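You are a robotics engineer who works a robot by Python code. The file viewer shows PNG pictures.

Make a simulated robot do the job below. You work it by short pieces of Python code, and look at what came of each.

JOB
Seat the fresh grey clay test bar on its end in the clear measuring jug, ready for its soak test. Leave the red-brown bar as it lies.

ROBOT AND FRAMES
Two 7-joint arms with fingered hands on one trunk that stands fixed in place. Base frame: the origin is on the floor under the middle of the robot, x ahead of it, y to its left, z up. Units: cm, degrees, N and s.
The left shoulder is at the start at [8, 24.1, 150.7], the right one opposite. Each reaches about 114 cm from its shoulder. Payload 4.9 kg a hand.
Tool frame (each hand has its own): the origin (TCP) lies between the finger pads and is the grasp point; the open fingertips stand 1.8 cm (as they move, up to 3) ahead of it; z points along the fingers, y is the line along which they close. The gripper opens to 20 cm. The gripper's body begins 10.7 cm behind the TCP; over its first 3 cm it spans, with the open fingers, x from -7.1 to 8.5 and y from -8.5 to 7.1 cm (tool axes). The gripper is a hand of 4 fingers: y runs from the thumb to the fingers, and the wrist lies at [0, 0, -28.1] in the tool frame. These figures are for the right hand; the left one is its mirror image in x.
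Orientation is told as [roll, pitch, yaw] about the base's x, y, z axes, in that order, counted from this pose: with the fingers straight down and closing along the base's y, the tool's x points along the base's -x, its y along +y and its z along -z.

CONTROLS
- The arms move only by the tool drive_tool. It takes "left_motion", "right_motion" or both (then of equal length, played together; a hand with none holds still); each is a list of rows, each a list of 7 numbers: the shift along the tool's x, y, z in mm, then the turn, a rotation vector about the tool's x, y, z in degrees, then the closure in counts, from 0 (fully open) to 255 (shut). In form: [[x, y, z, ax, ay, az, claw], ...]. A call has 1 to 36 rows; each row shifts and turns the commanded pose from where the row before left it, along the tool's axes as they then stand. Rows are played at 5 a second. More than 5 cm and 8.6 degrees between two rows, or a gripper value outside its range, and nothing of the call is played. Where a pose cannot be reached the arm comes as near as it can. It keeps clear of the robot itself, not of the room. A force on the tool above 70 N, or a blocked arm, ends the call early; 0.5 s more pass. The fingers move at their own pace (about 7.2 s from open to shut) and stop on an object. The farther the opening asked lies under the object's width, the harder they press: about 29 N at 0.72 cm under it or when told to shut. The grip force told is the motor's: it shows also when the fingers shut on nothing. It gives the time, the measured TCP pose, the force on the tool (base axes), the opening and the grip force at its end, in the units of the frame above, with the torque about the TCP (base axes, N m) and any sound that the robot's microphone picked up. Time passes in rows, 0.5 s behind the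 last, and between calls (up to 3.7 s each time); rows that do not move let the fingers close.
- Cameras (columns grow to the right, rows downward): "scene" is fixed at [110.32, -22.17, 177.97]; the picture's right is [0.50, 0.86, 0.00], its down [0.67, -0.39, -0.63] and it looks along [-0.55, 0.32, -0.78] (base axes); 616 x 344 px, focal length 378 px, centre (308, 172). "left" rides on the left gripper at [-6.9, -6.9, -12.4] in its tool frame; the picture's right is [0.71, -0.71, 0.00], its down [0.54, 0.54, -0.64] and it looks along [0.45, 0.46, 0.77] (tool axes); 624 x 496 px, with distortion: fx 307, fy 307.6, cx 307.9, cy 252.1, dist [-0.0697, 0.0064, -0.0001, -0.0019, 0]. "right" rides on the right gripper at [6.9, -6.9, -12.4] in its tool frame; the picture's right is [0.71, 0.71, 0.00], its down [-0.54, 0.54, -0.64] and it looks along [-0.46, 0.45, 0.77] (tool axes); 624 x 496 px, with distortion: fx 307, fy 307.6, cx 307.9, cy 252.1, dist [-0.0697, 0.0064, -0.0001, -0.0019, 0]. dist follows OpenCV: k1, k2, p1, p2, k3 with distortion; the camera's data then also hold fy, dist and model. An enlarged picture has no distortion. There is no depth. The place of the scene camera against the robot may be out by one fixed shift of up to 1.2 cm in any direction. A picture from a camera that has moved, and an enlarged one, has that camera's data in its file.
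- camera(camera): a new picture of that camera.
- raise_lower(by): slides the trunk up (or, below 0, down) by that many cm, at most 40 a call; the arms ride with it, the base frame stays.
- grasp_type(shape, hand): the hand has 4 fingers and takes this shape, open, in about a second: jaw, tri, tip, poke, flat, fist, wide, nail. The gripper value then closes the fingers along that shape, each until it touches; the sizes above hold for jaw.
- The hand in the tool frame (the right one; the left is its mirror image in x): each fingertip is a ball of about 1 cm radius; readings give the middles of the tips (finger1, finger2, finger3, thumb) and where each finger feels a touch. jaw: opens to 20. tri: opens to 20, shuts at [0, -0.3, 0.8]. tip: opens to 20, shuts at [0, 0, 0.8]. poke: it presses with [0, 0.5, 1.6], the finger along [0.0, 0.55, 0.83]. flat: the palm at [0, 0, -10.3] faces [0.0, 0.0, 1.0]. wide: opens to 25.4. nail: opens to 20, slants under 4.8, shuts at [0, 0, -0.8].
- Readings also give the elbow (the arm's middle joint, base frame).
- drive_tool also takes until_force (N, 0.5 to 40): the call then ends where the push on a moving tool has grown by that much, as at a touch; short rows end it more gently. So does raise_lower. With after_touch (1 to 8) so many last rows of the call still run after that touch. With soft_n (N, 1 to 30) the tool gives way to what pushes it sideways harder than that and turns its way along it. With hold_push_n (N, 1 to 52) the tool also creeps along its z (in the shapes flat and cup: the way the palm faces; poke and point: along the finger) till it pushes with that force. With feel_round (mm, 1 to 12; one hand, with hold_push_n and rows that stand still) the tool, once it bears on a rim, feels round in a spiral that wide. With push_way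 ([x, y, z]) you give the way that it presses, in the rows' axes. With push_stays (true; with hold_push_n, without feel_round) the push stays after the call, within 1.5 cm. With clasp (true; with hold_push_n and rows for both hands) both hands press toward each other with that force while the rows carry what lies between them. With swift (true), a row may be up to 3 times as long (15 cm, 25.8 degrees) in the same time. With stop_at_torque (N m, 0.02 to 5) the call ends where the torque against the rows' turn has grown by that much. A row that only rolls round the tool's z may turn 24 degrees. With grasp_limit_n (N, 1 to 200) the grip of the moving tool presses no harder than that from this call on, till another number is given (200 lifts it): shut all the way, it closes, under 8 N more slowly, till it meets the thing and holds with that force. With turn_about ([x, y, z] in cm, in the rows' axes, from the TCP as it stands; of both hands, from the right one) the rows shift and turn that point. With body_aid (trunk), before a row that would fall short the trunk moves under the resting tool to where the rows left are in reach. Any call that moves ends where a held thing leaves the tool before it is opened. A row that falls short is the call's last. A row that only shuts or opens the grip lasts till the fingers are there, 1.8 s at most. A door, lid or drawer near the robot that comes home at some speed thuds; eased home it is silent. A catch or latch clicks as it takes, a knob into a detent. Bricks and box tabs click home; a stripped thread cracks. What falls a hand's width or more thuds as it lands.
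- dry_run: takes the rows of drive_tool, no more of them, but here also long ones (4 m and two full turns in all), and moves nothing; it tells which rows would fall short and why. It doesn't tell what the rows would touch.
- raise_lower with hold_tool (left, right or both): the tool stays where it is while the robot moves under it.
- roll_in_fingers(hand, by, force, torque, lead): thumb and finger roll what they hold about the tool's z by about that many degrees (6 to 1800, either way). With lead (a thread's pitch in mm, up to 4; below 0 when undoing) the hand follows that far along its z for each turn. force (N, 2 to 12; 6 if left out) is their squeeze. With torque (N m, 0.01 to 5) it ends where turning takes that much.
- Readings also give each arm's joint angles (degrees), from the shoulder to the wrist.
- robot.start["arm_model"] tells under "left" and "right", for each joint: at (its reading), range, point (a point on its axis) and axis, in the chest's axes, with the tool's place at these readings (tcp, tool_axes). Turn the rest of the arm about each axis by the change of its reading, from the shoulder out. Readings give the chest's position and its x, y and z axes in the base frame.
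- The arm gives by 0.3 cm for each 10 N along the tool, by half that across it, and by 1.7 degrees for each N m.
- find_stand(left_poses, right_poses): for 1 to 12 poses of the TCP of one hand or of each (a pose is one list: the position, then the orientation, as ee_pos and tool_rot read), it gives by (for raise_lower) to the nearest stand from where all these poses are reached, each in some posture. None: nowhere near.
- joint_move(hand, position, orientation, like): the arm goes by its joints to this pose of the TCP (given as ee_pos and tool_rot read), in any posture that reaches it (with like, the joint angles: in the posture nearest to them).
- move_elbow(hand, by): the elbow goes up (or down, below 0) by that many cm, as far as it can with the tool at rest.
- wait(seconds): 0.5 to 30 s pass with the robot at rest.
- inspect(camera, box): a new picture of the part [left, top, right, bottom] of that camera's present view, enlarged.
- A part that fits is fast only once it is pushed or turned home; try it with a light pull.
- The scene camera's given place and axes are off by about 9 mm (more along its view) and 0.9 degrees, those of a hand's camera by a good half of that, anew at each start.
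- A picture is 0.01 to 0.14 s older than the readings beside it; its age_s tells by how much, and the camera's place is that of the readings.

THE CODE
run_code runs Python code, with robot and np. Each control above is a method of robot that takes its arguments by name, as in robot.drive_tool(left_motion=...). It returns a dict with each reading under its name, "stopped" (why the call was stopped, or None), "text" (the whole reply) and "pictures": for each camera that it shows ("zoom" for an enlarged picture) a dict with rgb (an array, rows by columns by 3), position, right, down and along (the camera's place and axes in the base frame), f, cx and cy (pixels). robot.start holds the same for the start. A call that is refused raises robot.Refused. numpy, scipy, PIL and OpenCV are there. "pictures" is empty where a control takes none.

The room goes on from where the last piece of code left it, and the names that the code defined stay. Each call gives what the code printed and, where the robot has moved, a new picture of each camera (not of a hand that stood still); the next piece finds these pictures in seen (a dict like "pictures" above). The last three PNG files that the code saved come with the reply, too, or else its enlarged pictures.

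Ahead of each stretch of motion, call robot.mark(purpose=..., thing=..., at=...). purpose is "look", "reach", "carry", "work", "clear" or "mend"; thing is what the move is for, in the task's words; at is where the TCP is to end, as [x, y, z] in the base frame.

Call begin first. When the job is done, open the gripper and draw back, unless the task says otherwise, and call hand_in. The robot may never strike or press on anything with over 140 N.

Request:
begin()

```text
The code runs in /workdir/runs/start0.
time: 0.0
left_ee_pos: [58.51, 29.9, 135.29]
left_tool_rot: [0.0, 0.1, -0.1]
left_force: [0.2, 0.8, 0.3]
left_torque: [0.0, -0.01, 0.0]
left_grip_width: 19.98
left_grasp_force: 0.0
left_shape: jaw
left_fingertips: [[-10.96, -0.01, 0.67], [-0.02, 10.99, 0.81], [11.07, -0.02, 0.81], [-0.04, -11.02, 0.8]]
left_joint angles: [-44.1, 81.4, 65.9, 117.5, -93.1, -115.3, 17.7]
left_elbow: [42.68, -4.08, 145.54]
right_ee_pos: [53.71, -24.04, 138.84]
right_tool_rot: [0.0, 0.0, 0.0]
right_force: [0.4, -0.1, 0.0]
right_torque: [-0.02, 0.02, 0.0]
right_grip_width: 20.01
right_grasp_force: 0.0
right_shape: jaw
right_fingertips: [[10.87, -0.04, 0.74], [-0.03, 10.92, 0.79], [-10.87, -0.03, 0.76], [-0.08, -10.94, 0.79]]
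right_joint angles: [54.4, 87.2, -64.3, 123.9, 102.4, -112.7, -18.6]
right_elbow: [37.1, -58.5, 150.56]
trunk travel left (down, up): [-52.5, 31.5]
chest position: [0.72, -0.41, 150.71]
chest axes: [[1.0, 0.0, -0.0045], [0.0, 1.0, 0.0017], [0.0045, -0.0017, 1.0]]
at 0 s; pictures: scene, right, left
```

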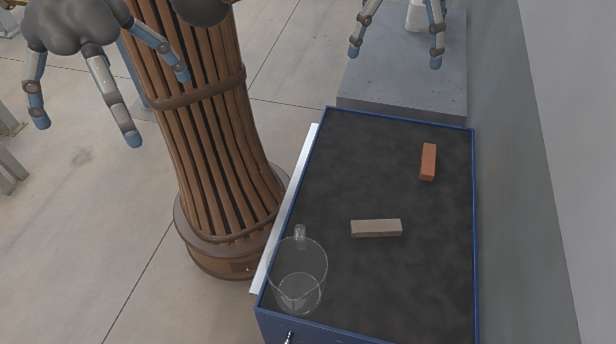

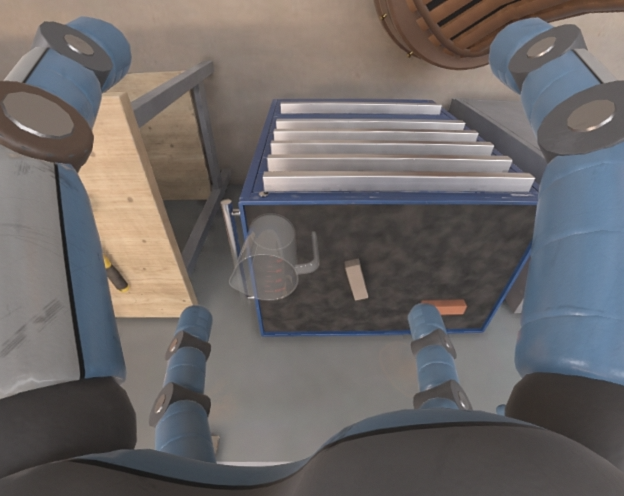

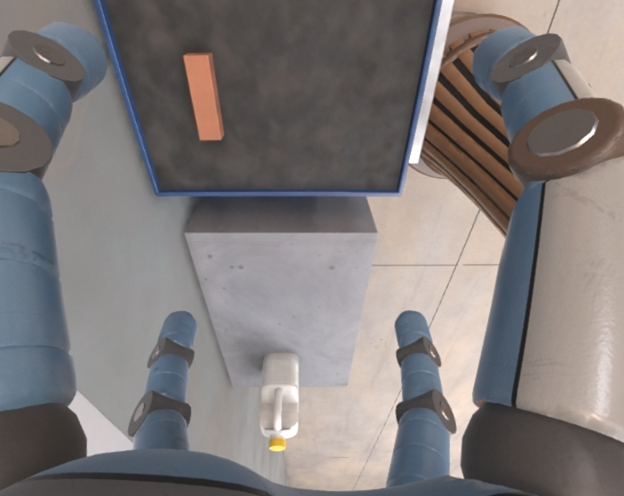

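```python
import json
S=robot.start
for k,v in S.items():
    if k not in('pictures','text'): print(k,v)
for c,p in S['pictures'].items():
    print(c,{k:v for k,v in p.items() if k!='rgb'})
z1=robot.inspect(camera='scene',box=[250,210,350,320])
z2=robot.inspect(camera='scene',box=[330,195,430,255])
z3=robot.inspect(camera='right',box=[215,195,385,320])
for z in (z1,z2,z3):
    print({k:v for k,v in z['pictures']['zoom'].items() if k!='rgb'}, z['pictures']['zoom']['rgb'].shape)
```

```text
stopped None
time 0.0
left_ee_pos [58.51, 29.9, 135.29]
left_tool_rot [0.0, 0.1, -0.1]
left_force [0.2, 0.8, 0.3]
left_torque [0.0, -0.01, 0.0]
left_grip_width 19.98
left_grasp_force 0.0
left_shape jaw
left_fingertips [[-10.96, -0.01, 0.67], [-0.02, 10.99, 0.81], [11.07, -0.02, 0.81], [-0.04, -11.02, 0.8]]
left_joint angles [-44.1, 81.4, 65.9, 117.5, -93.1, -115.3, 17.7]
left_elbow [42.68, -4.08, 145.54]
right_ee_pos [53.71, -24.04, 138.84]
right_tool_rot [0.0, 0.0, 0.0]
right_force [0.4, -0.1, 0.0]
right_torque [-0.02, 0.02, 0.0]
right_grip_width 20.01
right_grasp_force 0.0
right_shape jaw
right_fingertips [[10.87, -0.04, 0.74], [-0.03, 10.92, 0.79], [-10.87, -0.03, 0.76], [-0.08, -10.94, 0.79]]
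right_joint angles [54.4, 87.2, -64.3, 123.9, 102.4, -112.7, -18.6]
right_elbow [37.1, -58.5, 150.56]
trunk travel left (down, up) [-52.5, 31.5]
chest position [0.72, -0.41, 150.71]
chest axes [[1.0, 0.0, -0.0045], [0.0, 1.0, 0.0017], [0.0045, -0.0017, 1.0]]
arm_model {'left': {'at': [-44.05, 81.37, 65.95, 117.48, -93.14, -115.26, 17.67], 'range': [[-107.0, 107.0], [-66.0, 124.0], [-147.0, 147.0], [2.0, 147.0], [-164.0, 164.0], [-115.0, 115.0], [-172.0, 172.0]], 'point': [[7.27, 24.37, 11.04], [7.32, 24.35, 0.01], [16.86, 15.13, -1.95], [41.93, -3.86, -4.83], [49.43, 6.18, 1.04], [57.08, 30.39, 13.01], [57.13, 30.38, 6.01]], 'axis': [[-0.0045, 0.0017, 1.0], [-0.6953, -0.7187, -0.0019], [-0.7112, 0.6877, 0.1457], [-0.1889, -0.3867, 0.9026], [-0.2724, -0.8625, -0.4265], [0.9524, -0.3048, 0.008], [-0.0076, 0.0026, 1.0]], 'slides': [False, False, False, False, False, False, False], 'tcp': [57.29, 30.32, -15.06], 'tool_axes': [[-1.0, 0.0013, -0.0076], [0.0013, 1.0, -0.0026], [0.0076, -0.0026, -1.0]]}, 'right': {'at': [54.37, 87.23, -64.35, 123.9, 102.37, -112.67, -18.6], 'range': [[-107.0, 107.0], [-66.0, 124.0], [-147.0, 147.0], [2.0, 147.0], [-164.0, 164.0], [-115.0, 115.0], [-172.0, 172.0]], 'point': [[7.27, -23.82, 11.12], [7.32, -23.84, 0.09], [15.13, -34.73, -0.51], [36.42, -58.04, -0.09], [44.0, -48.09, 5.85], [52.19, -23.52, 16.68], [52.25, -23.54, 9.68]], 'axis': [[0.0045, -0.0017, -1.0], [-0.8128, -0.5826, -0.0027], [0.5821, -0.8119, -0.0443], [-0.3306, -0.2861, 0.8994], [0.2919, 0.8752, 0.3857], [0.9475, -0.3197, 0.0084], [0.008, -0.0024, -1.0]], 'slides': [False, False, False, False, False, False, False], 'tcp': [52.41, -23.59, -11.39], 'tool_axes': [[-1.0, 0.0008, -0.008], [0.0009, 1.0, -0.0024], [0.008, -0.0024, -1.0]]}}
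scene {'position': array([110.32, -22.17, 177.97]), 'right': array([0.5048, 0.8633, 0.    ]), 'down': array([ 0.6693, -0.3913, -0.6316]), 'along': array([-0.5453,  0.3188, -0.7753]), 'f': 377.7, 'cx': 308.0, 'cy': 172.0, 'age_s': 0.02}
right {'position': array([ 46.82, -30.93, 151.37]), 'right': array([-0.707 ,  0.7072,  0.002 ]), 'down': array([0.5432, 0.5411, 0.6419]), 'along': array([ 0.4529,  0.4549, -0.7667]), 'f': 307.0, 'cx': 307.9, 'cy': 252.1, 'fy': 307.6, 'dist': array([-0.0697,  0.0064, -0.0001, -0.0019,  0.    ]), 'model': 'radial', 'age_s': 0.032}
left {'position': array([ 65.4 ,  22.91, 147.68]), 'right': array([-7.078e-01, -7.064e-01,  7.000e-04]), 'down': array([-0.5398,  0.5415,  0.6445]), 'along': array([-0.4557,  0.4557, -0.7646]), 'f': 307.0, 'cx': 307.9, 'cy': 252.1, 'fy': 307.6, 'dist': array([-0.0697,  0.0064, -0.0001, -0.0019,  0.    ]), 'model': 'radial', 'age_s': 0.044}
{'position': array([110.32, -22.17, 177.97]), 'right': array([0.5048, 0.8633, 0.    ]), 'down': array([ 0.6693, -0.3913, -0.6316]), 'along': array([-0.5453,  0.3188, -0.7753]), 'f': 1181.2, 'cx': 333.0, 'cy': -118.8, 'age_s': 0.02} (344, 616, 3)
{'position': array([110.32, -22.17, 177.97]), 'right': array([0.5048, 0.8633, 0.    ]), 'down': array([ 0.6693, -0.3913, -0.6316]), 'along': array([-0.5453,  0.3188, -0.7753]), 'f': 2165.6, 'cx': -104.8, 'cy': -131.9, 'age_s': 0.02} (344, 616, 3)
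{'position': array([ 46.82, -30.93, 151.37]), 'right': array([-0.707 ,  0.7072,  0.002 ]), 'down': array([0.5432, 0.5411, 0.6419]), 'along': array([ 0.4529,  0.4549, -0.7667]), 'f': 1116.9, 'cx': 340.6, 'cy': 228.3, 'age_s': 0.032} (497, 624, 3)
at 0 s; pictures: 002_zoom.png, 003_zoom.png, 004_zoom.png
```

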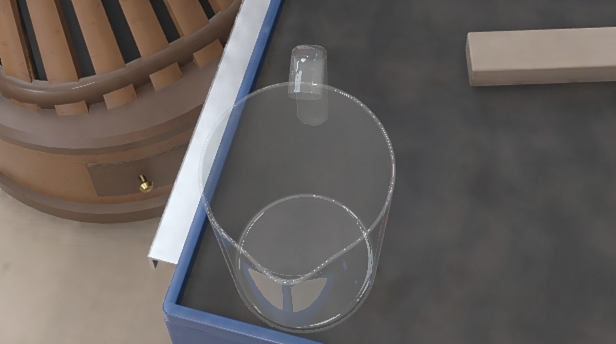

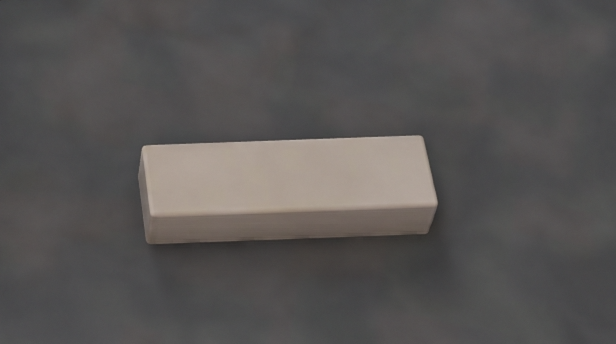

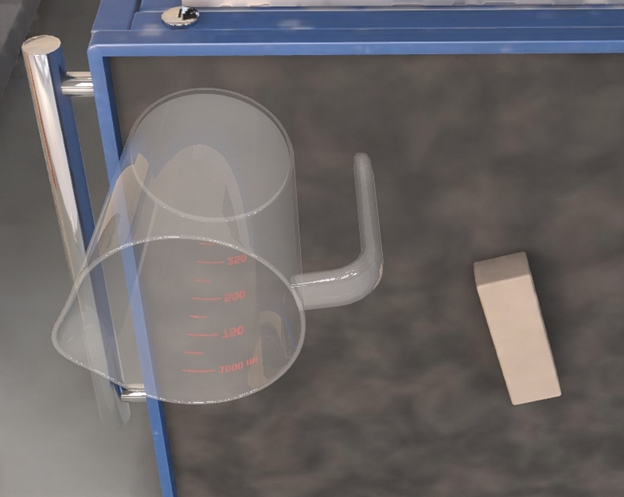

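```python
import cv2
from PIL import Image
def ray(p,u,v):
    if 'dist' in p and p.get('dist') is not None:
        K=np.array([[p['f'],0,p['cx']],[0,p.get('fy',p['f']),p['cy']],[0,0,1]])
        x,y=cv2.undistortPoints(np.array([[[u,v]]],float),K,np.array(p['dist']))[0,0]
    else:
        x=(u-p['cx'])/p['f'];y=(v-p['cy'])/p.get('fy',p['f'])
    d=p['along']+x*p['right']+y*p['down']
    return np.array(p['position'],float),d/np.linalg.norm(d)
def tri(*rs):
    A=np.zeros((3,3));b=np.zeros(3)
    for o,d in rs:
        M=np.eye(3)-np.outer(d,d);A+=M;b+=M@o
    X=np.linalg.solve(A,b)
    return X,[round(float(np.linalg.norm(np.cross(X-o,d))),2) for o,d in rs]
def onz(p,u,v,z):
    o,d=ray(p,u,v);return o+d*(z-o[2])/d[2]
def proj(p,X):
    X=np.atleast_2d(X)-p['position']
    c=np.stack([X@p['right'],X@p['down'],X@p['along']],1)
    if p.get('dist') is not None:
        K=np.array([[p['f'],0,p['cx']],[0,p.get('fy',p['f']),p['cy']],[0,0,1]])
        return cv2.projectPoints(c,np.zeros(3),np.zeros(3),K,np.array(p['dist']))[0][:,0]
    return np.stack([p['cx']+p['f']*c[:,0]/c[:,2],p['cy']+p.get('fy',p['f'])*c[:,1]/c[:,2]],1)
P=lambda z:z['pictures']['zoom']
s_j,s_b,r_a=P(z1),P(z2),P(z3)
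r_b=P(robot.inspect(camera='right',box=[320,250,395,310]))
r_j=P(robot.inspect(camera='right',box=[215,205,335,305]))
l_r=P(robot.inspect(camera='left',box=[140,40,270,150]))
np.set_printoptions(precision=2,suppress=True)
for a,b in [((143,146),(527,275)),((423,135),(561,396)),((437,204),(513,405)),((151,215),(476,285)),((147,244),(475,262))]:
    print(tri(ray(s_b,*a),ray(r_a,*b)))
```

```text
(array([72.72, 12.21, 97.8 ]), [0.01, 0.01])
(array([78.39, 23.04, 97.83]), [0.03, 0.03])
(array([81.4 , 21.33, 97.87]), [0.01, 0.01])
(array([75.68, 10.61, 97.73]), [0.01, 0.01])
(array([75.67, 10.73, 95.29]), [0.08, 0.08])
at 0 s; pictures: 005_zoom.png, 006_zoom.png, 007_zoom.png
```

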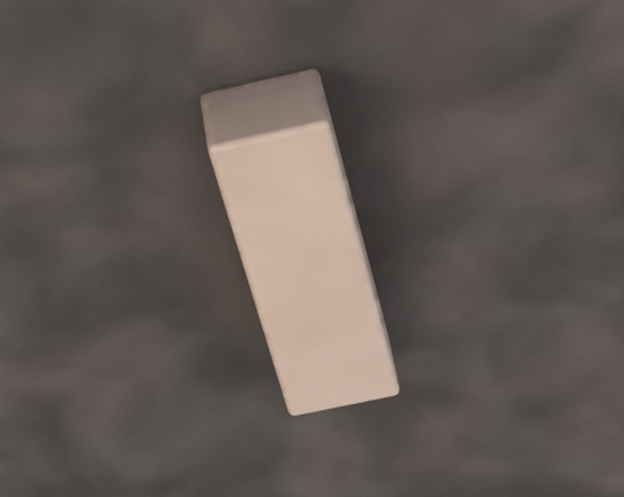

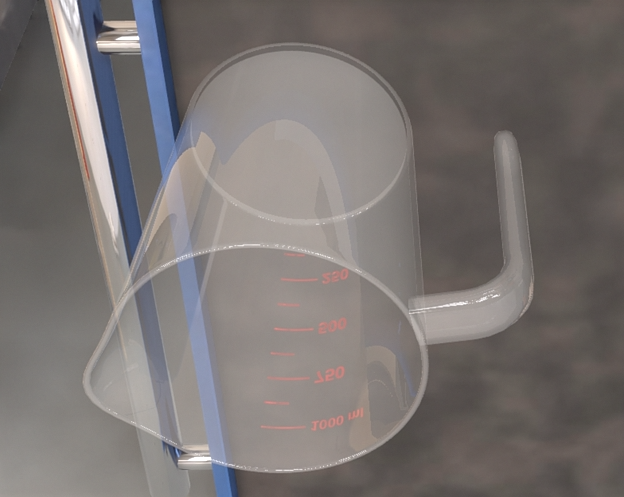

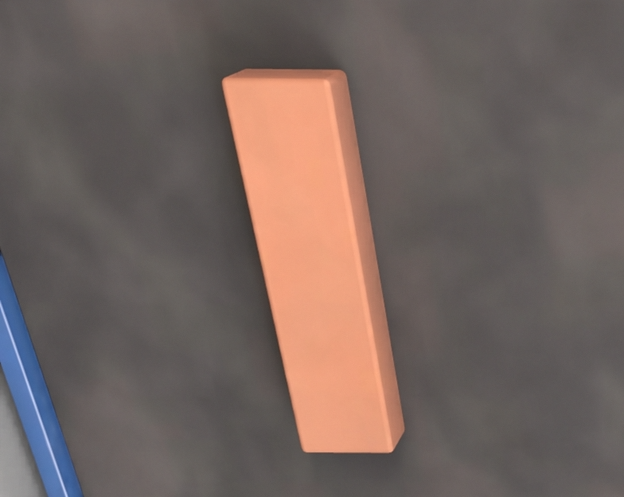

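```python
from scipy.optimize import least_squares
def fitc(obs,x0):
    def res(x):
        r=[]
        for p,pts in obs:
            for u,v in pts:
                X=onz(p,u,v,x[2]); r.append(np.hypot(X[0]-x[0],X[1]-x[1])-x[3])
        return r
    s=least_squares(res,x0);return s.x,np.round(s.fun,2)
rim=[(s_j,[(395,170),(380,120),(340,91),(270,86),(232,107),(207,145),(201,180),(385,211)]),
     (r_j,[(255,244),(190,253),(140,280),(330,255),(390,290),(427,360),(405,425),(350,461),(285,471),(220,463)])]
print(fitc(rim,[70,-10,110,6]))
bot=[(s_j,[(305,195),(260,211),(237,255),(350,210),(373,255),(355,305),(305,328),(255,305)]),
     (r_j,[(295,50),(230,72),(192,135),(230,200),(310,223),(380,200),(407,145),(370,76)])]
print(fitc(bot,[70,-10,96,5]))
print('spout',tri(ray(s_j,287,283),ray(r_j,85,382)))
print('handle tip',tri(ray(s_j,313,122),ray(r_j,504,133)))
print('handle top',tri(ray(s_j,309,50),ray(r_j,520,315)))
sc=S['pictures']['scene'];rc=S['pictures']['right'];lc=S['pictures']['left']
print('corner near jug',tri(ray(s_j,165,308),ray(r_a,90,45)))
for uv in [(327,106),(474,129),(256,309),(478,343)]: print(uv,onz(sc,*uv,96.5))
for uv in [(241,201),(261,334),(484,331)]: print('r',uv,onz(rc,*uv,96.5))
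for uv in [(157,195),(402,195)]: print('l',uv,onz(lc,*uv,96.5))
for uv in [(222,79),(329,80),(391,451),(303,451)]: print('red',onz(l_r,*uv,97.8))
s_r=P(robot.inspect(camera='scene',box=[385,135,475,190]))
s_w=P(robot.inspect(camera='scene',box=[0,0,260,160]))
```

```text
(array([ 81.28,  -7.6 , 110.29,   6.03]), array([-0.12, -0.06, -0.21, -0.08, -0.04, -0.06,  0.04, -0.07, -0.02,
       -0.01, -0.01,  0.1 ,  0.11,  0.06,  0.12,  0.15,  0.05,  0.04]))
(array([81.42, -7.52, 95.81,  4.84]), array([-0.1 ,  0.03,  0.07, -0.05, -0.05, -0.02,  0.08, -0.02,  0.06,
       -0.18, -0.01,  0.05, -0.02,  0.07,  0.04,  0.04]))
spout (array([ 87.19, -11.78, 110.03]), [0.04, 0.04])
handle tip (array([73.43, -2.38, 98.02]), [0.06, 0.06])
handle top (array([ 73.5 ,  -2.25, 109.06]), [0.4, 0.4])
corner near jug (array([ 79.79, -17.78,  96.29]), [0.06, 0.06])
(327, 106) [32.29 30.59 96.5 ]
(474, 129) [64.03 63.86 96.5 ]
(256, 309) [ 80.14 -17.46  96.5 ]
(478, 343) [109.16  18.53  96.5 ]
r (241, 201) [ 79.26 -17.75  96.5 ]
r (261, 334) [112.01  14.37  96.5 ]
r (484, 331) [63.19 62.76 96.5 ]
l (157, 195) [65.4  63.68 96.5 ]
l (402, 195) [32.22 30.73 96.5 ]
red [73.81 39.33 97.8 ]
red [71.29 36.86 97.8 ]
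red [62.8  45.67 97.8 ]
red [65.25 48.12 97.8 ]
at 0 s; pictures: 008_zoom.png, 009_zoom.png
```

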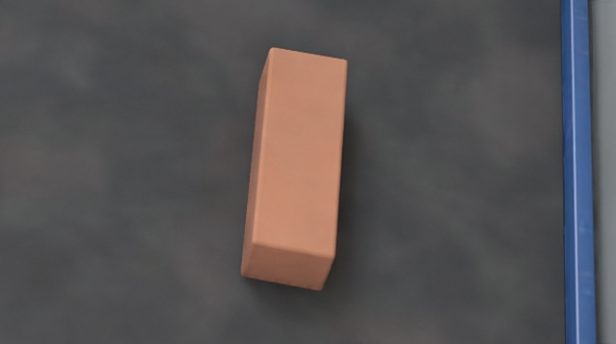

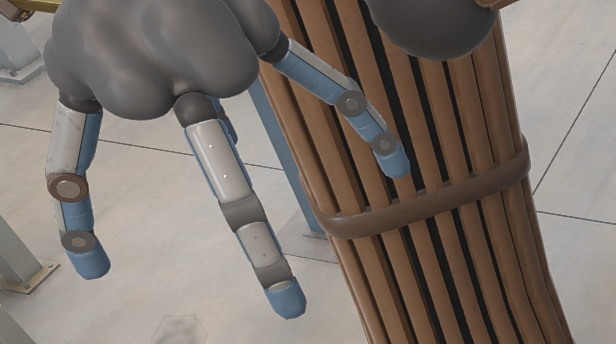

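```python
from scipy.spatial.transform import Rotation as Rot, Slerp
R0=np.diag([-1.,1,-1])
def RM(rpy): return Rot.from_euler('xyz',rpy,degrees=True).as_matrix()@R0
def rows_for(p,R,poses):
    rows=[];p=np.array(p,float)
    for q,Q,c in poses:
        q=np.array(q,float)
        d=R.T@(q-p)*10; rv=Rot.from_matrix(R.T@Q).as_rotvec(degrees=True)
        rows.append([*map(float,d),*map(float,rv),float(c)]);p=q;R=Q
    return rows
for h in ('left','right'):
    poses=[([79.3,21.1,110],RM([0,0,62]),150),([79.3,21.1,97.4],RM([0,0,62]),150),([73.6,10.3,107],RM([0,0,62]),150),([75,8,125],RM([0,0,60]),150),([81.3,-7.6,125],RM([0,0,55]),150),([81.3,-7.6,107.6],RM([0,0,55]),150)]
    r=robot.dry_run(**{h+'_motion':rows_for(S[h+'_ee_pos'],RM(S[h+'_tool_rot']),poses)})
    print(h,r['text'])
l_f1=P(robot.inspect(camera='left',box=[90,290,290,460]))
l_f2=P(robot.inspect(camera='left',box=[330,290,530,460]))
s_f=P(robot.inspect(camera='scene',box=[320,0,470,84]))
```

```text
left every row is in reach
left fingertips at the last pose, as now bent (base frame): [[87.5, 1.5, 106.8], [72.2, -1.2, 106.8], [74.9, -16.5, 106.8], [90.2, -13.8, 106.8]]
right right hand would fall short: row 1, 2, 3 (row 1: the arm would meet the other arm; short by 3.7 cm and 4.0 degrees; another posture of the arm reaches the last pose; with body_aid the robot looks for a place from which the rows are in reach)
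right fingertips at the last pose, as now bent (base frame): [[74.9, -16.4, 106.8], [72.2, -1.3, 106.8], [87.4, 1.4, 106.8], [90.1, -13.8, 106.8]]
at 0 s; pictures: scene, 012_zoom.png, 013_zoom.png, 014_zoom.png
```

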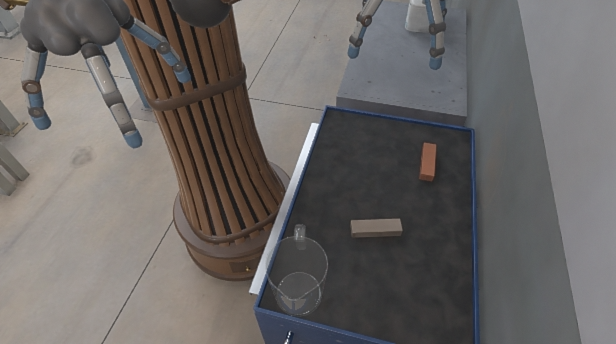

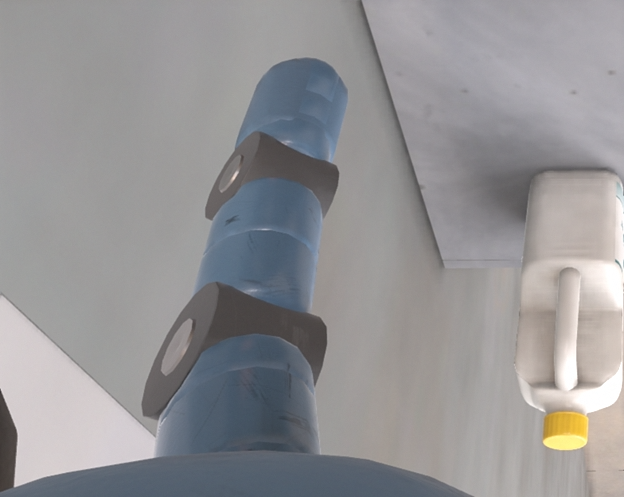

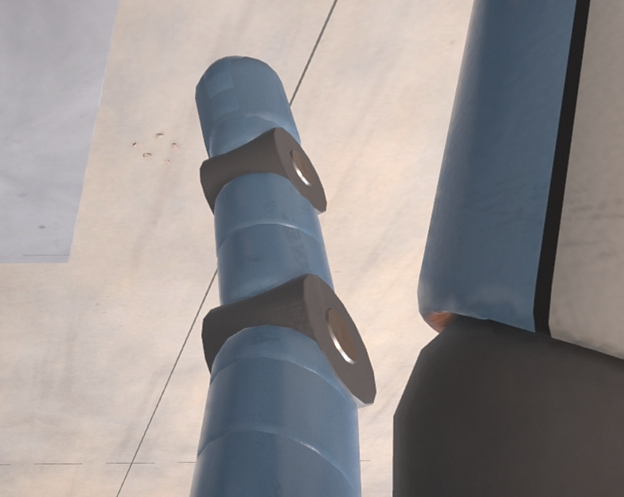

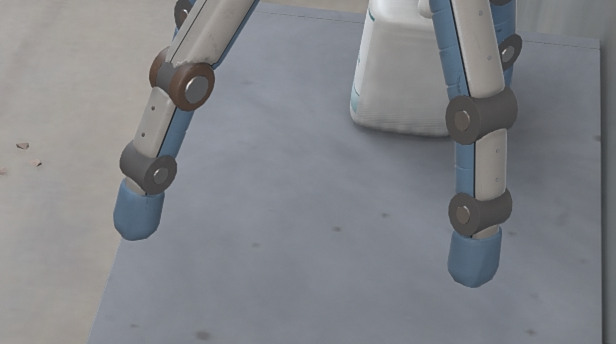

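```python
def show(r):
    for k in r:
        if k.startswith('left') or k in('stopped','time','sound','chest position'): print(k,r[k])
def cl(w): return 255*(1-w/20)
def sm(t): return t*t*(3-2*t)
robot.mark(purpose='reach',thing='fresh grey clay test bar',at=[79.3,21.1,97.4])
r=robot.grasp_type(shape='tip',hand='left');show(r)
p0=np.array(r['left_ee_pos']);p1=np.array([79.3,21.1,106.0]);n=24
poses=[]
for i in range(1,n+1):
    t=i/n;a=sm(min(1,t*1.15));b=sm(t)
    poses.append(([p0[0]+(p1[0]-p0[0])*a,p0[1]+(p1[1]-p0[1])*a,p0[2]+(p1[2]-p0[2])*b],RM([0,0,62*a]),cl(20+(5.6-20)*min(1,t*1.1))))
r=robot.drive_tool(left_motion=rows_for(p0,RM(r['left_tool_rot']),poses));print(r['text'])
```

```text
stopped None
time 0.9
left_ee_pos [58.52, 29.91, 135.3]
left_tool_rot [0.1, 0.2, -0.1]
left_force [0.3, -0.1, -0.7]
left_torque [0.02, 0.03, 0.02]
left_grip_width 19.98
left_grasp_force 0.1
left_shape tip
left_fingertips [[-14.33, 0.03, -1.17], [-0.02, 10.99, 0.81], [14.33, -0.01, -1.2], [-0.04, -11.02, 0.8]]
left_joint angles [-44.0, 81.3, 65.9, 117.4, -93.2, -115.3, 17.7]
left_elbow [42.68, -4.08, 145.54]
chest position [0.73, -0.4, 150.71]
time: 6.9
left_ee_pos: [79.18, 21.13, 106.0]
left_tool_rot: [-0.2, 0.2, 62.0]
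left_force: [-0.5, 1.2, -0.2]
left_torque: [-0.01, 0.01, -0.01]
left_grip_width: 5.57
left_grasp_force: 0.2
left_shape: tip
left_fingertips: [[-14.58, 0.05, -1.29], [0.09, 3.73, 0.84], [14.65, -0.07, -1.25], [-0.01, -3.77, 0.78]]
left_joint angles: [-39.9, 78.3, 96.1, 77.1, -79.4, -81.5, 113.3]
left_elbow: [44.5, -0.81, 141.31]
right_ee_pos: [53.72, -24.04, 138.83]
right_tool_rot: [0.0, 0.0, 0.0]
right_force: [1.2, 1.0, -0.2]
right_torque: [-0.02, -0.01, 0.0]
right_grip_width: 20.01
right_grasp_force: 0.1
right_shape: jaw
right_fingertips: [[10.87, -0.04, 0.74], [-0.03, 10.92, 0.79], [-10.87, -0.03, 0.76], [-0.08, -10.94, 0.79]]
right_joint angles: [54.4, 87.2, -64.3, 124.0, 102.4, -112.7, -18.5]
right_elbow: [36.98, -58.68, 150.22]
left joints allow a turn about the tool's z of: [310.0, -50.0]
trunk travel left (down, up): [-52.5, 31.5]
chest position: [0.74, -0.4, 150.72]
chest axes: [[1.0, 0.0, -0.005], [0.0, 1.0, 0.0018], [0.005, -0.0018, 1.0]]
at 7 s; pictures: scene, left
```

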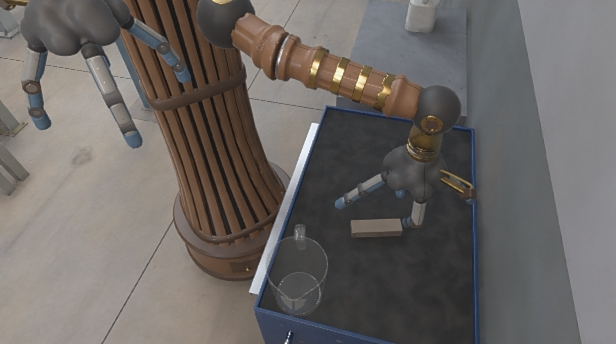

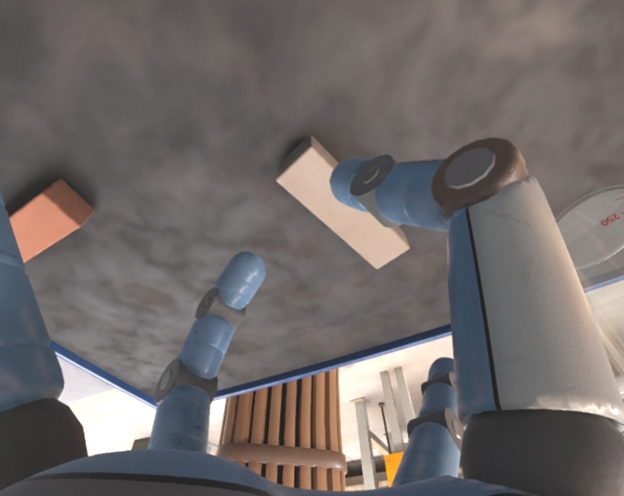

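```python
r_pre=r
L1=seen['left']
l_b=P(robot.inspect(camera='left',box=[255,120,435,280]))
l_t=P(robot.inspect(camera='left',box=[140,235,330,410]))
s_h=P(robot.inspect(camera='scene',box=[325,155,480,245]))
B=np.array([[72.72,12.21,97.8],[78.39,23.04,97.83],[81.4,21.33,97.87],[75.68,10.61,97.73]])
print(proj(l_b,B))
def tipsW(r): return np.array(r['left_ee_pos'])+np.array(r['left_fingertips'])@RM(r['left_tool_rot']).T
print(tipsW(r));print(proj(l_b,tipsW(r)),proj(l_t,tipsW(r)),proj(s_h,tipsW(r)))
```

```text
[[414.33 442.45]
 [103.98 177.19]
 [210.47  78.24]
 [511.21 378.36]]
[[ 85.98  34.03 107.24]
 [ 75.85  22.8  105.15]
 [ 72.36   8.17 107.3 ]
 [ 82.51  19.37 105.23]]
[[-984.41 -433.78]
 [  59.76  465.29]
 [ 643.07  766.82]
 [ 358.42  220.35]] [[-545.88 -715.84]
 [ 397.75   96.65]
 [ 924.88  369.14]
 [ 667.65 -124.7 ]] [[554.84 172.24]
 [291.92 150.81]
 [ 65.97 189.74]
 [318.32 253.6 ]]
at 7 s; pictures: 019_zoom.png, 020_zoom.png, 021_zoom.png
```

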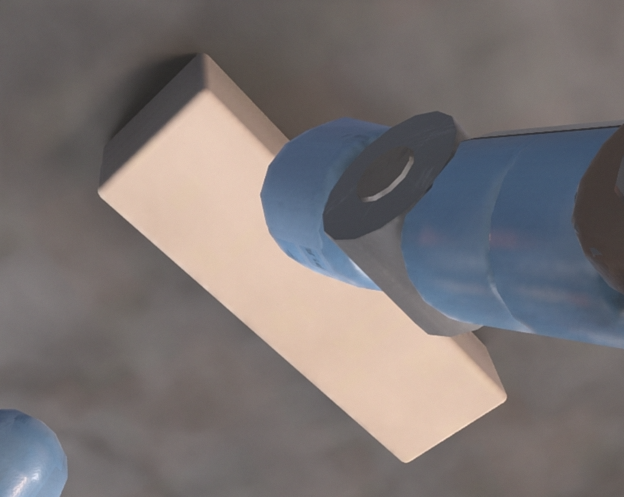

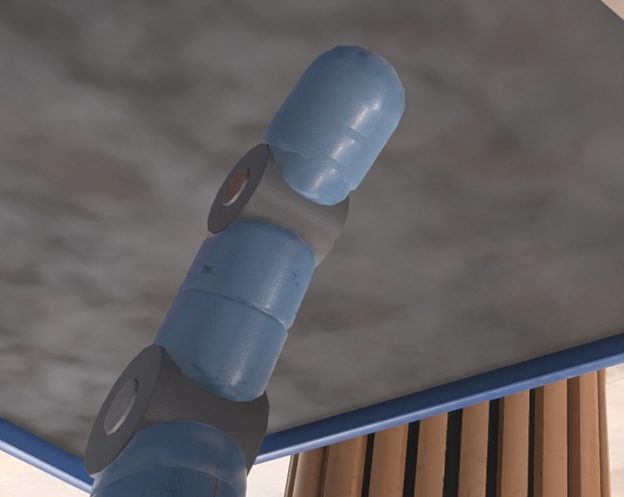

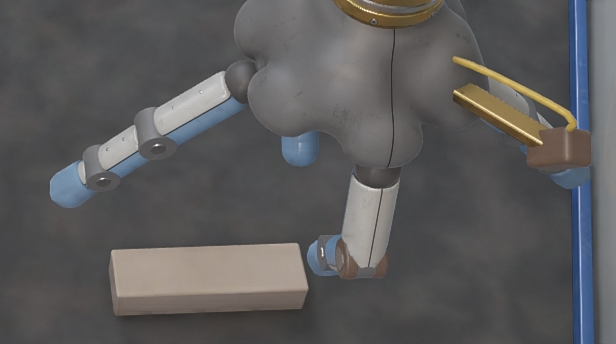

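```python
print(proj(l_f1,tipsW(S)[1]),proj(l_f2,tipsW(S)[2]),proj(s_f,tipsW(S)))
print(proj(lc,tipsW(S)));print(proj(L1,tipsW(r)))
q=robot.camera(camera='left');print(q['text'])
for p in (l_b,l_t,L1): print({k:v for k,v in p.items() if k!='rgb'})
def draw(p,pts,name,rad=None,scale=2):
    im=cv2.resize(np.ascontiguousarray(p['rgb']),None,fx=scale,fy=scale,interpolation=cv2.INTER_CUBIC)
    for X in np.atleast_2d(pts):
        u=proj(p,X)[0]
        if abs(u).max()>3000: continue
        cv2.circle(im,tuple(int(a*scale) for a in u),2,(255,0,0),-1)
        if rad:
            d=X-p['position'];d/=np.linalg.norm(d);a=np.cross(d,[0.3,0.9,0.1]);a/=np.linalg.norm(a);b=np.cross(d,a)
            C=proj(p,np.array([X+rad*(a*np.cos(t)+b*np.sin(t)) for t in np.linspace(0,2*np.pi,40)]))
            cv2.polylines(im,[(C*scale).astype(np.int32)],True,(255,0,0),1)
    Image.fromarray(im).save(name)
draw(lc,tipsW(S),'a.png',1.0);draw(q['pictures']['left'],tipsW(r),'b.png',1.0)
```

```text
[[345.73  88.27]] [[257.87  89.21]] [[470.32 270.96]
 [485.29 103.83]
 [193.23  64.31]
 [143.29 224.84]]
[[106.56  75.32]
 [196.37 322.08]
 [417.39 322.58]
 [503.51  74.12]]
[[-32.98   8.34]
 [263.5  270.04]
 [451.45 366.41]
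 [361.54 189.53]]
taken
{'position': array([ 88.62,  23.98, 118.4 ]), 'right': array([ 0.29, -0.96,  0.  ]), 'down': array([-0.73, -0.22,  0.64]), 'along': array([-0.62, -0.19, -0.76]), 'f': 931.5, 'cx': 194.6, 'cy': 410.9, 'age_s': 0.026}
{'position': array([ 88.62,  23.98, 118.4 ]), 'right': array([ 0.29, -0.96,  0.  ]), 'down': array([-0.73, -0.22,  0.64]), 'along': array([-0.62, -0.19, -0.76]), 'f': 841.8, 'cx': 519.6, 'cy': 47.5, 'age_s': 0.026}
{'position': array([ 88.62,  23.98, 118.4 ]), 'right': array([ 0.29, -0.96,  0.  ]), 'down': array([-0.73, -0.22,  0.64]), 'along': array([-0.62, -0.19, -0.76]), 'f': 307.0, 'cx': 307.9, 'cy': 252.1, 'fy': 307.6, 'dist': array([-0.07,  0.01, -0.  , -0.  ,  0.  ]), 'model': 'radial', 'age_s': 0.026}
at 7 s; pictures: a.png, b.png
```

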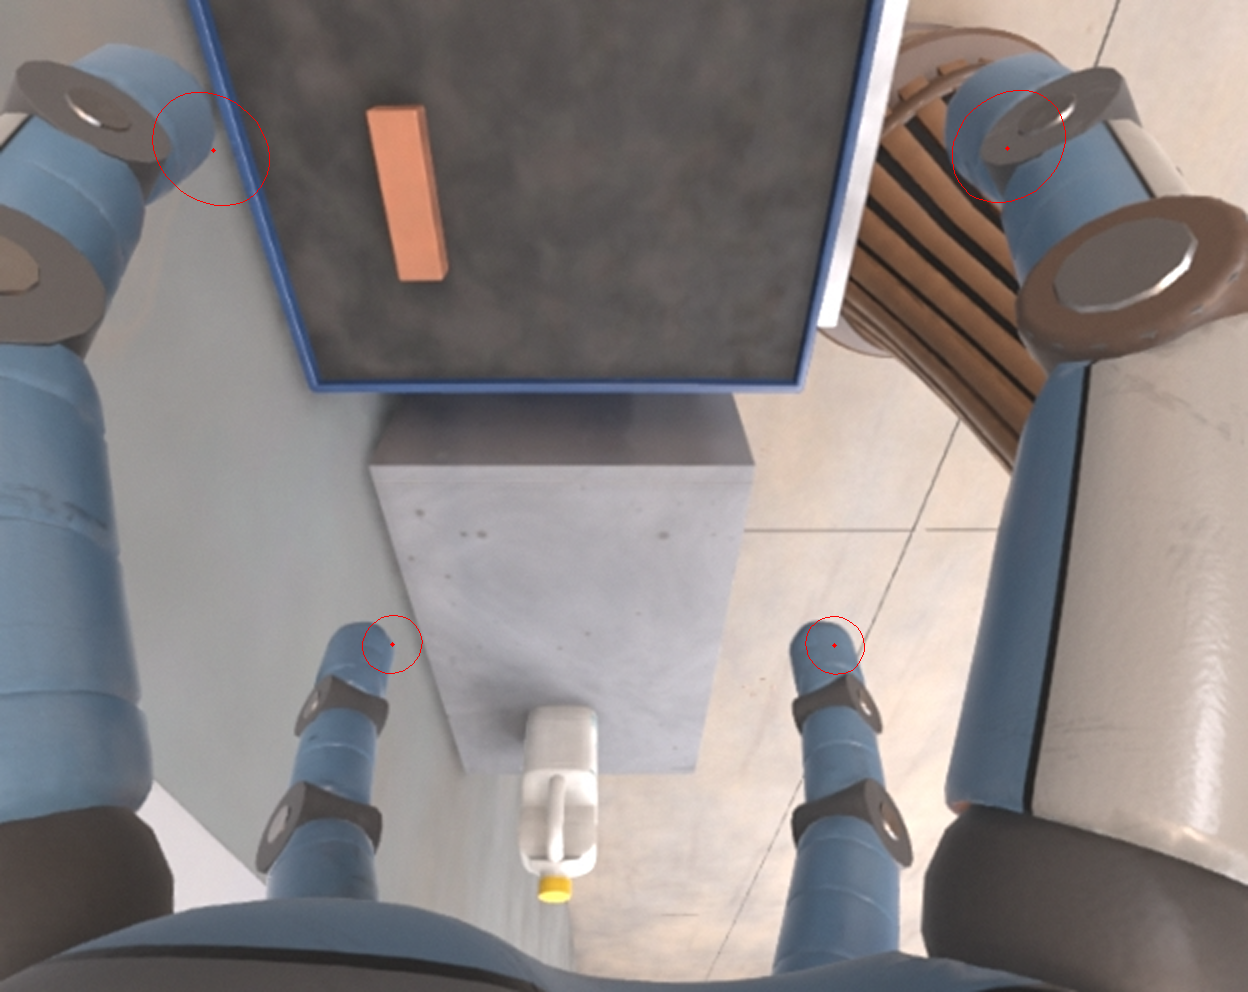

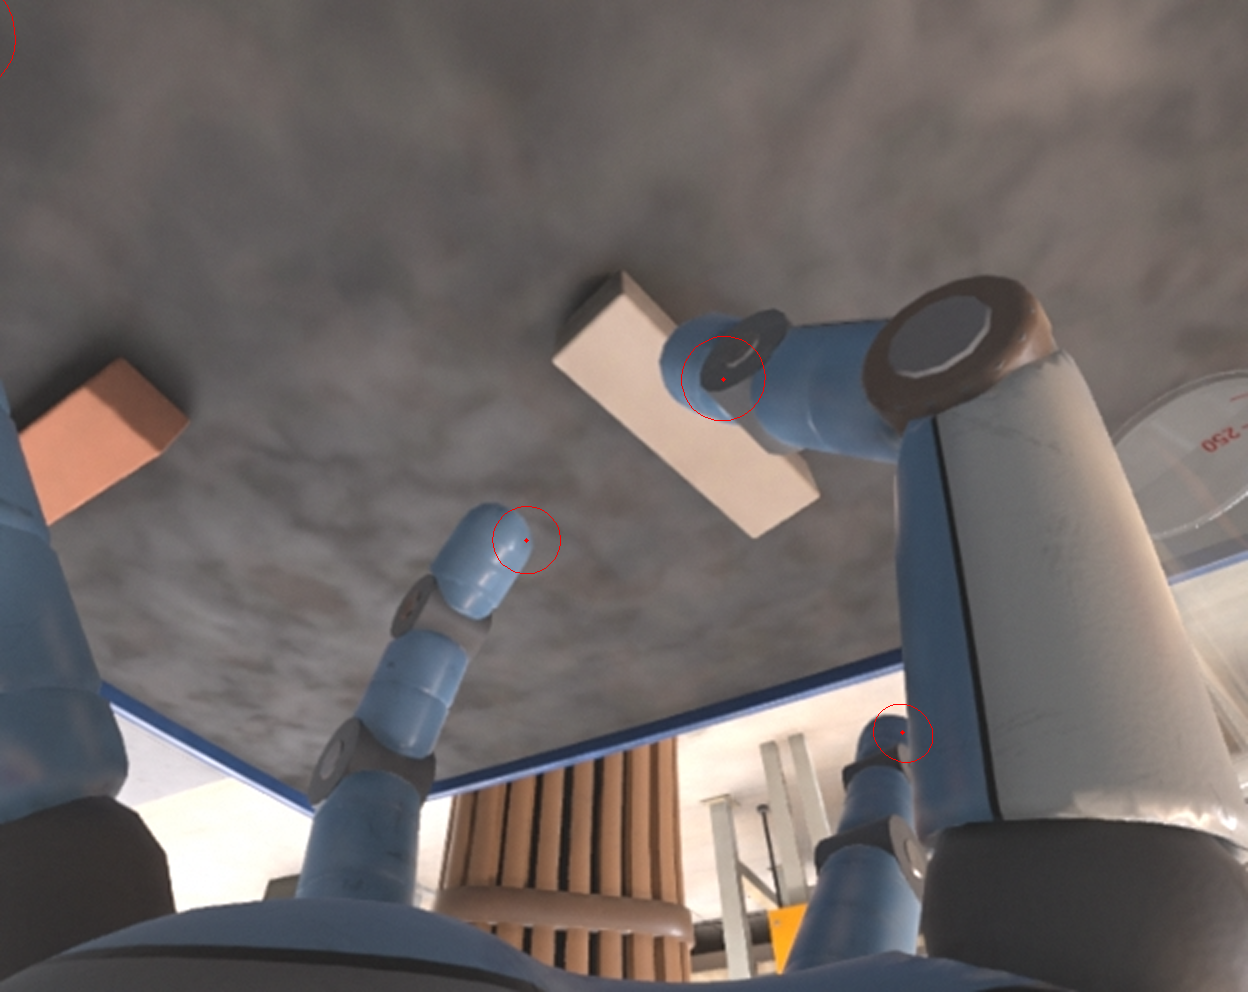

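```python
def corr(p,c):
    A=np.stack([p['right'],p['down'],p['along']],1)
    A2=A@Rot.from_rotvec(c[3:6],degrees=True).as_matrix()
    o=dict(p);o['position']=p['position']+A@c[:3];o['right'],o['down'],o['along']=A2.T;return o
def vtip(r,h,i,dr,dz):
    t=np.array(r[h+'_fingertips'][i],float);n=np.hypot(*t[:2]);t[:2]*=(n+dr)/n;t[2]+=dz
    return np.array(r[h+'_ee_pos'])+RM(r[h+'_tool_rot'])@t
tipobs=[(1,lc,S,'left',0,(75,52.5)),(1,lc,S,'left',3,(504,57.5)),(1,l_f1,S,'left',1,(300,105)),(1,l_f2,S,'left',2,(240,100)),
(1,l_t,r_pre,'left',1,(353,97)),(1,l_b,r_pre,'left',3,(346,203)),(1,L1,r_pre,'left',2,(444,372)),
(0,s_f,S,'left',0,(474,262)),(0,s_f,S,'left',3,(138,216)),(0,s_h,r_pre,'left',1,(300,149)),(0,s_h,r_pre,'left',3,(327,256)),(0,s_h,r_pre,'left',2,(68,189)),
(2,rc,S,'right',3,(100,48)),(2,rc,S,'right',0,(521,48)),(2,rc,S,'right',2,(196,320)),(2,rc,S,'right',1,(424,319)),
(0,s_w,S,'right',3,(90,262)),(0,s_w,S,'right',2,(287,299)),(0,s_w,S,'right',1,(396,164))]
def barc(b,sl,sw,top):
    u=np.array([np.cos(np.radians(b[3])),np.sin(np.radians(b[3])),0]);v=np.array([-u[1],u[0],0])
    return np.array([b[0],b[1],b[2]+top*b[6]])+sl*b[4]/2*u+sw*b[5]/2*v
barobs=[(0,s_b,(-1,1,1),(142,145)),(0,s_b,(1,1,1),(423,135)),(0,s_b,(1,-1,1),(438,204)),(0,s_b,(-1,-1,1),(150,216)),(0,s_b,(-1,-1,0),(146,245)),(0,s_b,(1,-1,0),(429,234)),
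(2,r_b,(-1,1,1),(331,121)),(2,r_b,(1,1,1),(399,394)),(2,r_b,(1,-1,1),(290,417)),(2,r_b,(-1,-1,1),(209,149)),(2,r_b,(-1,-1,0),(200,95)),(2,r_b,(-1,1,0),(319,68)),
(1,l_b,(-1,1,1),(405,464)),(1,l_b,(1,1,1),(97,192)),(1,l_b,(1,-1,1),(206,88)),(1,l_b,(-1,-1,1),(508,400)),(1,l_b,(1,-1,0),(204,51)),(1,l_b,(1,1,0),(104,146))]
ptobs=[[(0,s_r,(271,47)),(1,l_r,(391,452))],[(0,s_r,(347,60)),(1,l_r,(303,452))],[(0,s_r,(335,257)),(1,l_r,(222,79))],[(0,s_r,(252,243)),(1,l_r,(329,80))],
[(0,s_j,(165,308)),(2,r_a,(90,45))],[(0,s_j,(287,283)),(2,r_j,(85,382))]]
def err(p,uv,X):
    o,d=ray(p,*uv);e=np.cross(X-o,d);return e
def res(x):
    C=x[:18].reshape(3,6);b=x[18:25];dr,dz=x[25:27];out=[]
    out+=list(C[0]/[.7,.7,.9,.55,.55,.55])+list(C[1]/[.3,.3,.4,.35,.35,.35])+list(C[2]/[.3,.3,.4,.35,.35,.35])+[dr/.4,dz/.3]
    for c,p,rr,h,i,uv in tipobs: out+=list(err(corr(p,C[c]),uv,vtip(rr,h,i,dr,dz))/(0.12 if c else 0.2))
    for c,p,k,uv in barobs: out+=list(err(corr(p,C[c]),uv,barc(b,*k))/0.07)
    for ob in ptobs:
        X,_=tri(*[ray(corr(p,C[c]),*uv) for c,p,uv in ob])
        for c,p,uv in ob: out+=list(err(corr(p,C[c]),uv,X)/0.12)
    return np.array(out)
x0=np.r_[np.zeros(18),77.05,16.8,95.3,62.1,12.2,3.4,2.5,0,0]
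sol=least_squares(res,x0);x=sol.x;sd=np.sqrt(np.diag(np.linalg.inv(sol.jac.T@sol.jac)))
CC=x[:18].reshape(3,6);bar=x[18:25]
print(CC,bar,x[25:],sd[18:],sol.cost)
print(np.linalg.norm(sol.fun[20:].reshape(-1,3),axis=1))
print(fitc([(corr(rim[0][0],CC[0]),rim[0][1]),(corr(rim[1][0],CC[2]),rim[1][1])],[81,-7,110,6]))
print(fitc([(corr(bot[0][0],CC[0]),bot[0][1]),(corr(bot[1][0],CC[2]),bot[1][1])],[81,-7,96,5]))
# knuckles in the tool frame
Rt=RM(r_pre['left_tool_rot']);pt=np.array(r_pre['left_ee_pos'])
def onx(p,uv,xx,Rt=Rt,pt=pt):
    o,d=ray(corr(p,CC[1]),*uv);o=Rt.T@(o-pt);d=Rt.T@d;return o+d*(xx-o[0])/d[0]
print('f2',onx(l_t,(235,187),-1.1),onx(l_t,(120,408),-1.2))
print('th',onx(l_b,(388,178),-1.1),onx(L1,(470,168),-1.2))
```

```text
[[ 0.28  0.59  1.03  0.51 -0.19  0.45]
 [ 0.42  0.21  0.59  0.19  0.79 -0.3 ]
 [-0.22  0.56  0.67  0.17  0.08  0.01]] [76.96 16.29 96.29 61.63 11.94  3.44  2.32] [ 0.17 -0.21] [0.07 0.06 0.23 0.2  0.05 0.04 0.07 0.06 0.19] 23.196460816966777
[1.58 0.93 1.56 0.39 0.87 1.31 1.3  0.6  0.21 0.82 0.27 0.93 0.92 0.83
 0.7  0.29 0.4  1.14 0.7  0.1  0.46 0.63 0.71 0.69 0.57 0.76 0.61 0.21
 0.54 0.88 0.28 0.16 0.19 0.24 0.52 0.52 0.81 0.08 0.08 0.03 0.03 0.09
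 0.09 0.22 0.22 0.93 0.93 0.54 0.54]
(array([ 81.17,  -7.63, 110.86,   5.91]), array([-0.1 , -0.02, -0.15, -0.02, -0.01, -0.07,  0.01, -0.04, -0.03,
        0.01,  0.02,  0.07,  0.07,  0.03,  0.08,  0.11,  0.02,  0.03]))
(array([81.2 , -7.61, 96.81,  4.74]), array([-0.05,  0.05,  0.03, -0.  , -0.01, -0.  ,  0.06, -0.07,  0.06,
       -0.14,  0.04,  0.05, -0.06,  0.02, -0.  ,  0.02]))
f2 [-1.1   5.61 -1.37] [-1.2   7.05 -5.26]
th [-1.1  -5.19 -2.02] [-1.2  -7.65 -5.21]
at 7 s; pictures: none, as the robot has not moved
```

```python
u=np.array([np.cos(np.radians(bar[3])),np.sin(np.radians(bar[3])),0]);v=np.array([-u[1],u[0],0])
g=np.array([bar[0],bar[1],0])+u*(bar[4]/2-0.9)
robot.mark(purpose='reach',thing='fresh grey clay test bar',at=[g[0],g[1],98.1])
p0=np.array(r['left_ee_pos']);Rg=RM([0,0,bar[3]])
zs=list(np.linspace(106,99.0,15)[1:])+list(np.arange(98.8,96.85,-0.12))
poses=[]
for i,z in enumerate(zs):
    a=min(1,(i+1)/8)
    poses.append(([*(p0[:2]+(g[:2]-p0[:2])*a),z],Rg,cl(5.6)))
r=robot.drive_tool(left_motion=rows_for(p0,RM(r['left_tool_rot']),poses),until_force=2.5);print(r['text'])
r_dn=r
l_g=P(robot.inspect(camera='left',box=[215,135,425,320]))
s_g=P(robot.inspect(camera='scene',box=[330,195,440,257]))
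```

```text
time: 12.5
left_ee_pos: [79.32, 20.83, 98.01]
left_tool_rot: [0.1, -0.2, 61.6]
left_force: [0.9, -0.4, 0.2]
left_torque: [-0.01, 0.02, -0.01]
left_grip_width: 5.6
left_grasp_force: 0.1
left_shape: tip
left_fingertips: [[-14.58, 0.05, -1.29], [0.09, 3.73, 0.84], [14.65, -0.07, -1.25], [-0.01, -3.77, 0.78]]
left_joint angles: [-38.3, 72.7, 98.5, 71.0, -76.0, -76.4, 116.1]
left_elbow: [43.89, 0.89, 137.02]
right_ee_pos: [53.74, -24.04, 138.83]
right_tool_rot: [0.0, 0.0, 0.0]
right_force: [0.3, -1.1, 0.5]
right_torque: [0.01, -0.01, 0.01]
right_grip_width: 20.01
right_grasp_force: 0.2
right_shape: jaw
right_fingertips: [[10.87, -0.04, 0.74], [-0.03, 10.92, 0.79], [-10.87, -0.03, 0.76], [-0.08, -10.94, 0.79]]
right_joint angles: [54.4, 87.2, -64.3, 123.9, 102.4, -112.7, -18.6]
right_elbow: [37.06, -58.36, 150.42]
left joints allow a turn about the tool's z of: [300.0, -50.0]
trunk travel left (down, up): [-52.5, 31.5]
chest position: [0.75, -0.4, 150.73]
chest axes: [[1.0, 0.0, -0.005], [0.0, 1.0, 0.0018], [0.005, -0.0018, 1.0]]
stopped in row 25 (left hand): the force on the tool changed by as much as was asked; the commanded pose now lies on the row's line, as far along as the tool got
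at 12 s; pictures: scene, left, 024_zoom.png, 025_zoom.png
```

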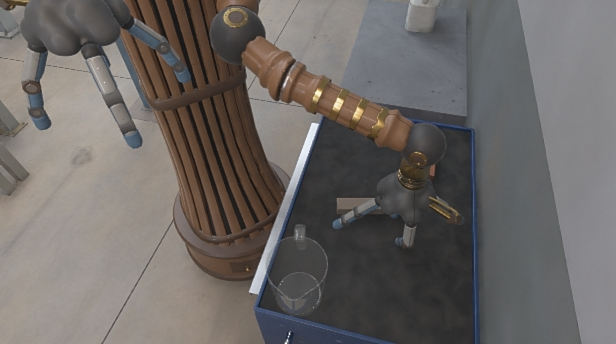

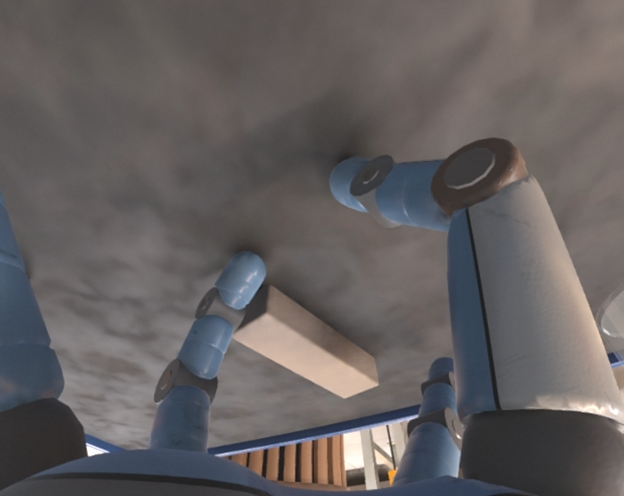

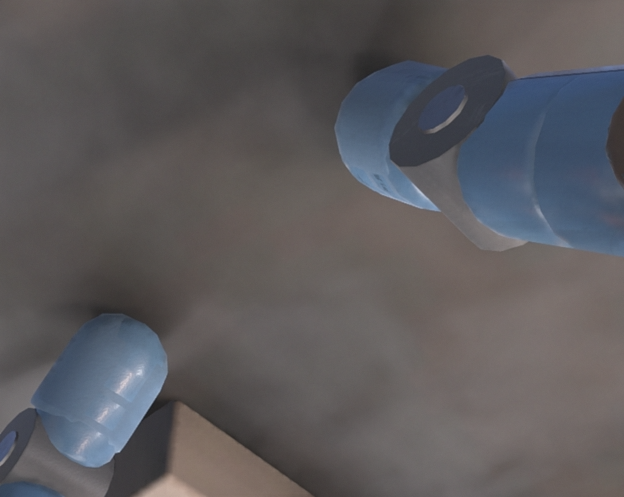

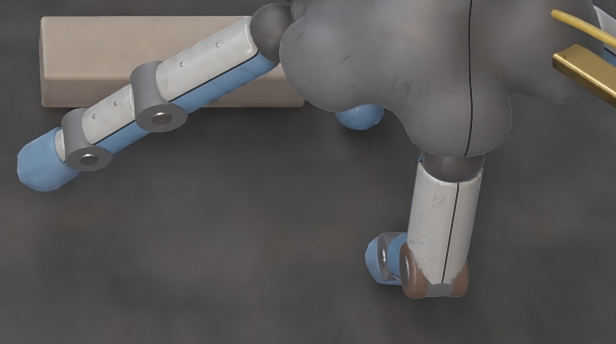

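```python
L2=seen['left'];S2=seen['scene']
l_b2=P(robot.inspect(camera='left',box=[220,270,395,410]))
s_b2=P(robot.inspect(camera='scene',box=[320,178,420,234]))
s_j2=P(robot.inspect(camera='scene',box=[250,210,350,320]))
r2=robot.camera(camera='right')['pictures']['right']
r_b2=P(robot.inspect(camera='right',box=[330,215,480,335]))
Image.fromarray(l_b2['rgb']).save('a.png')
Image.fromarray(np.vstack([s_b2['rgb'],s_j2['rgb']])).save('b.png')
Image.fromarray(np.hstack([r_b2['rgb'][:496],r2['rgb']])).save('c.png')
```

```text
at 12 s; pictures: a.png, b.png, c.png
```

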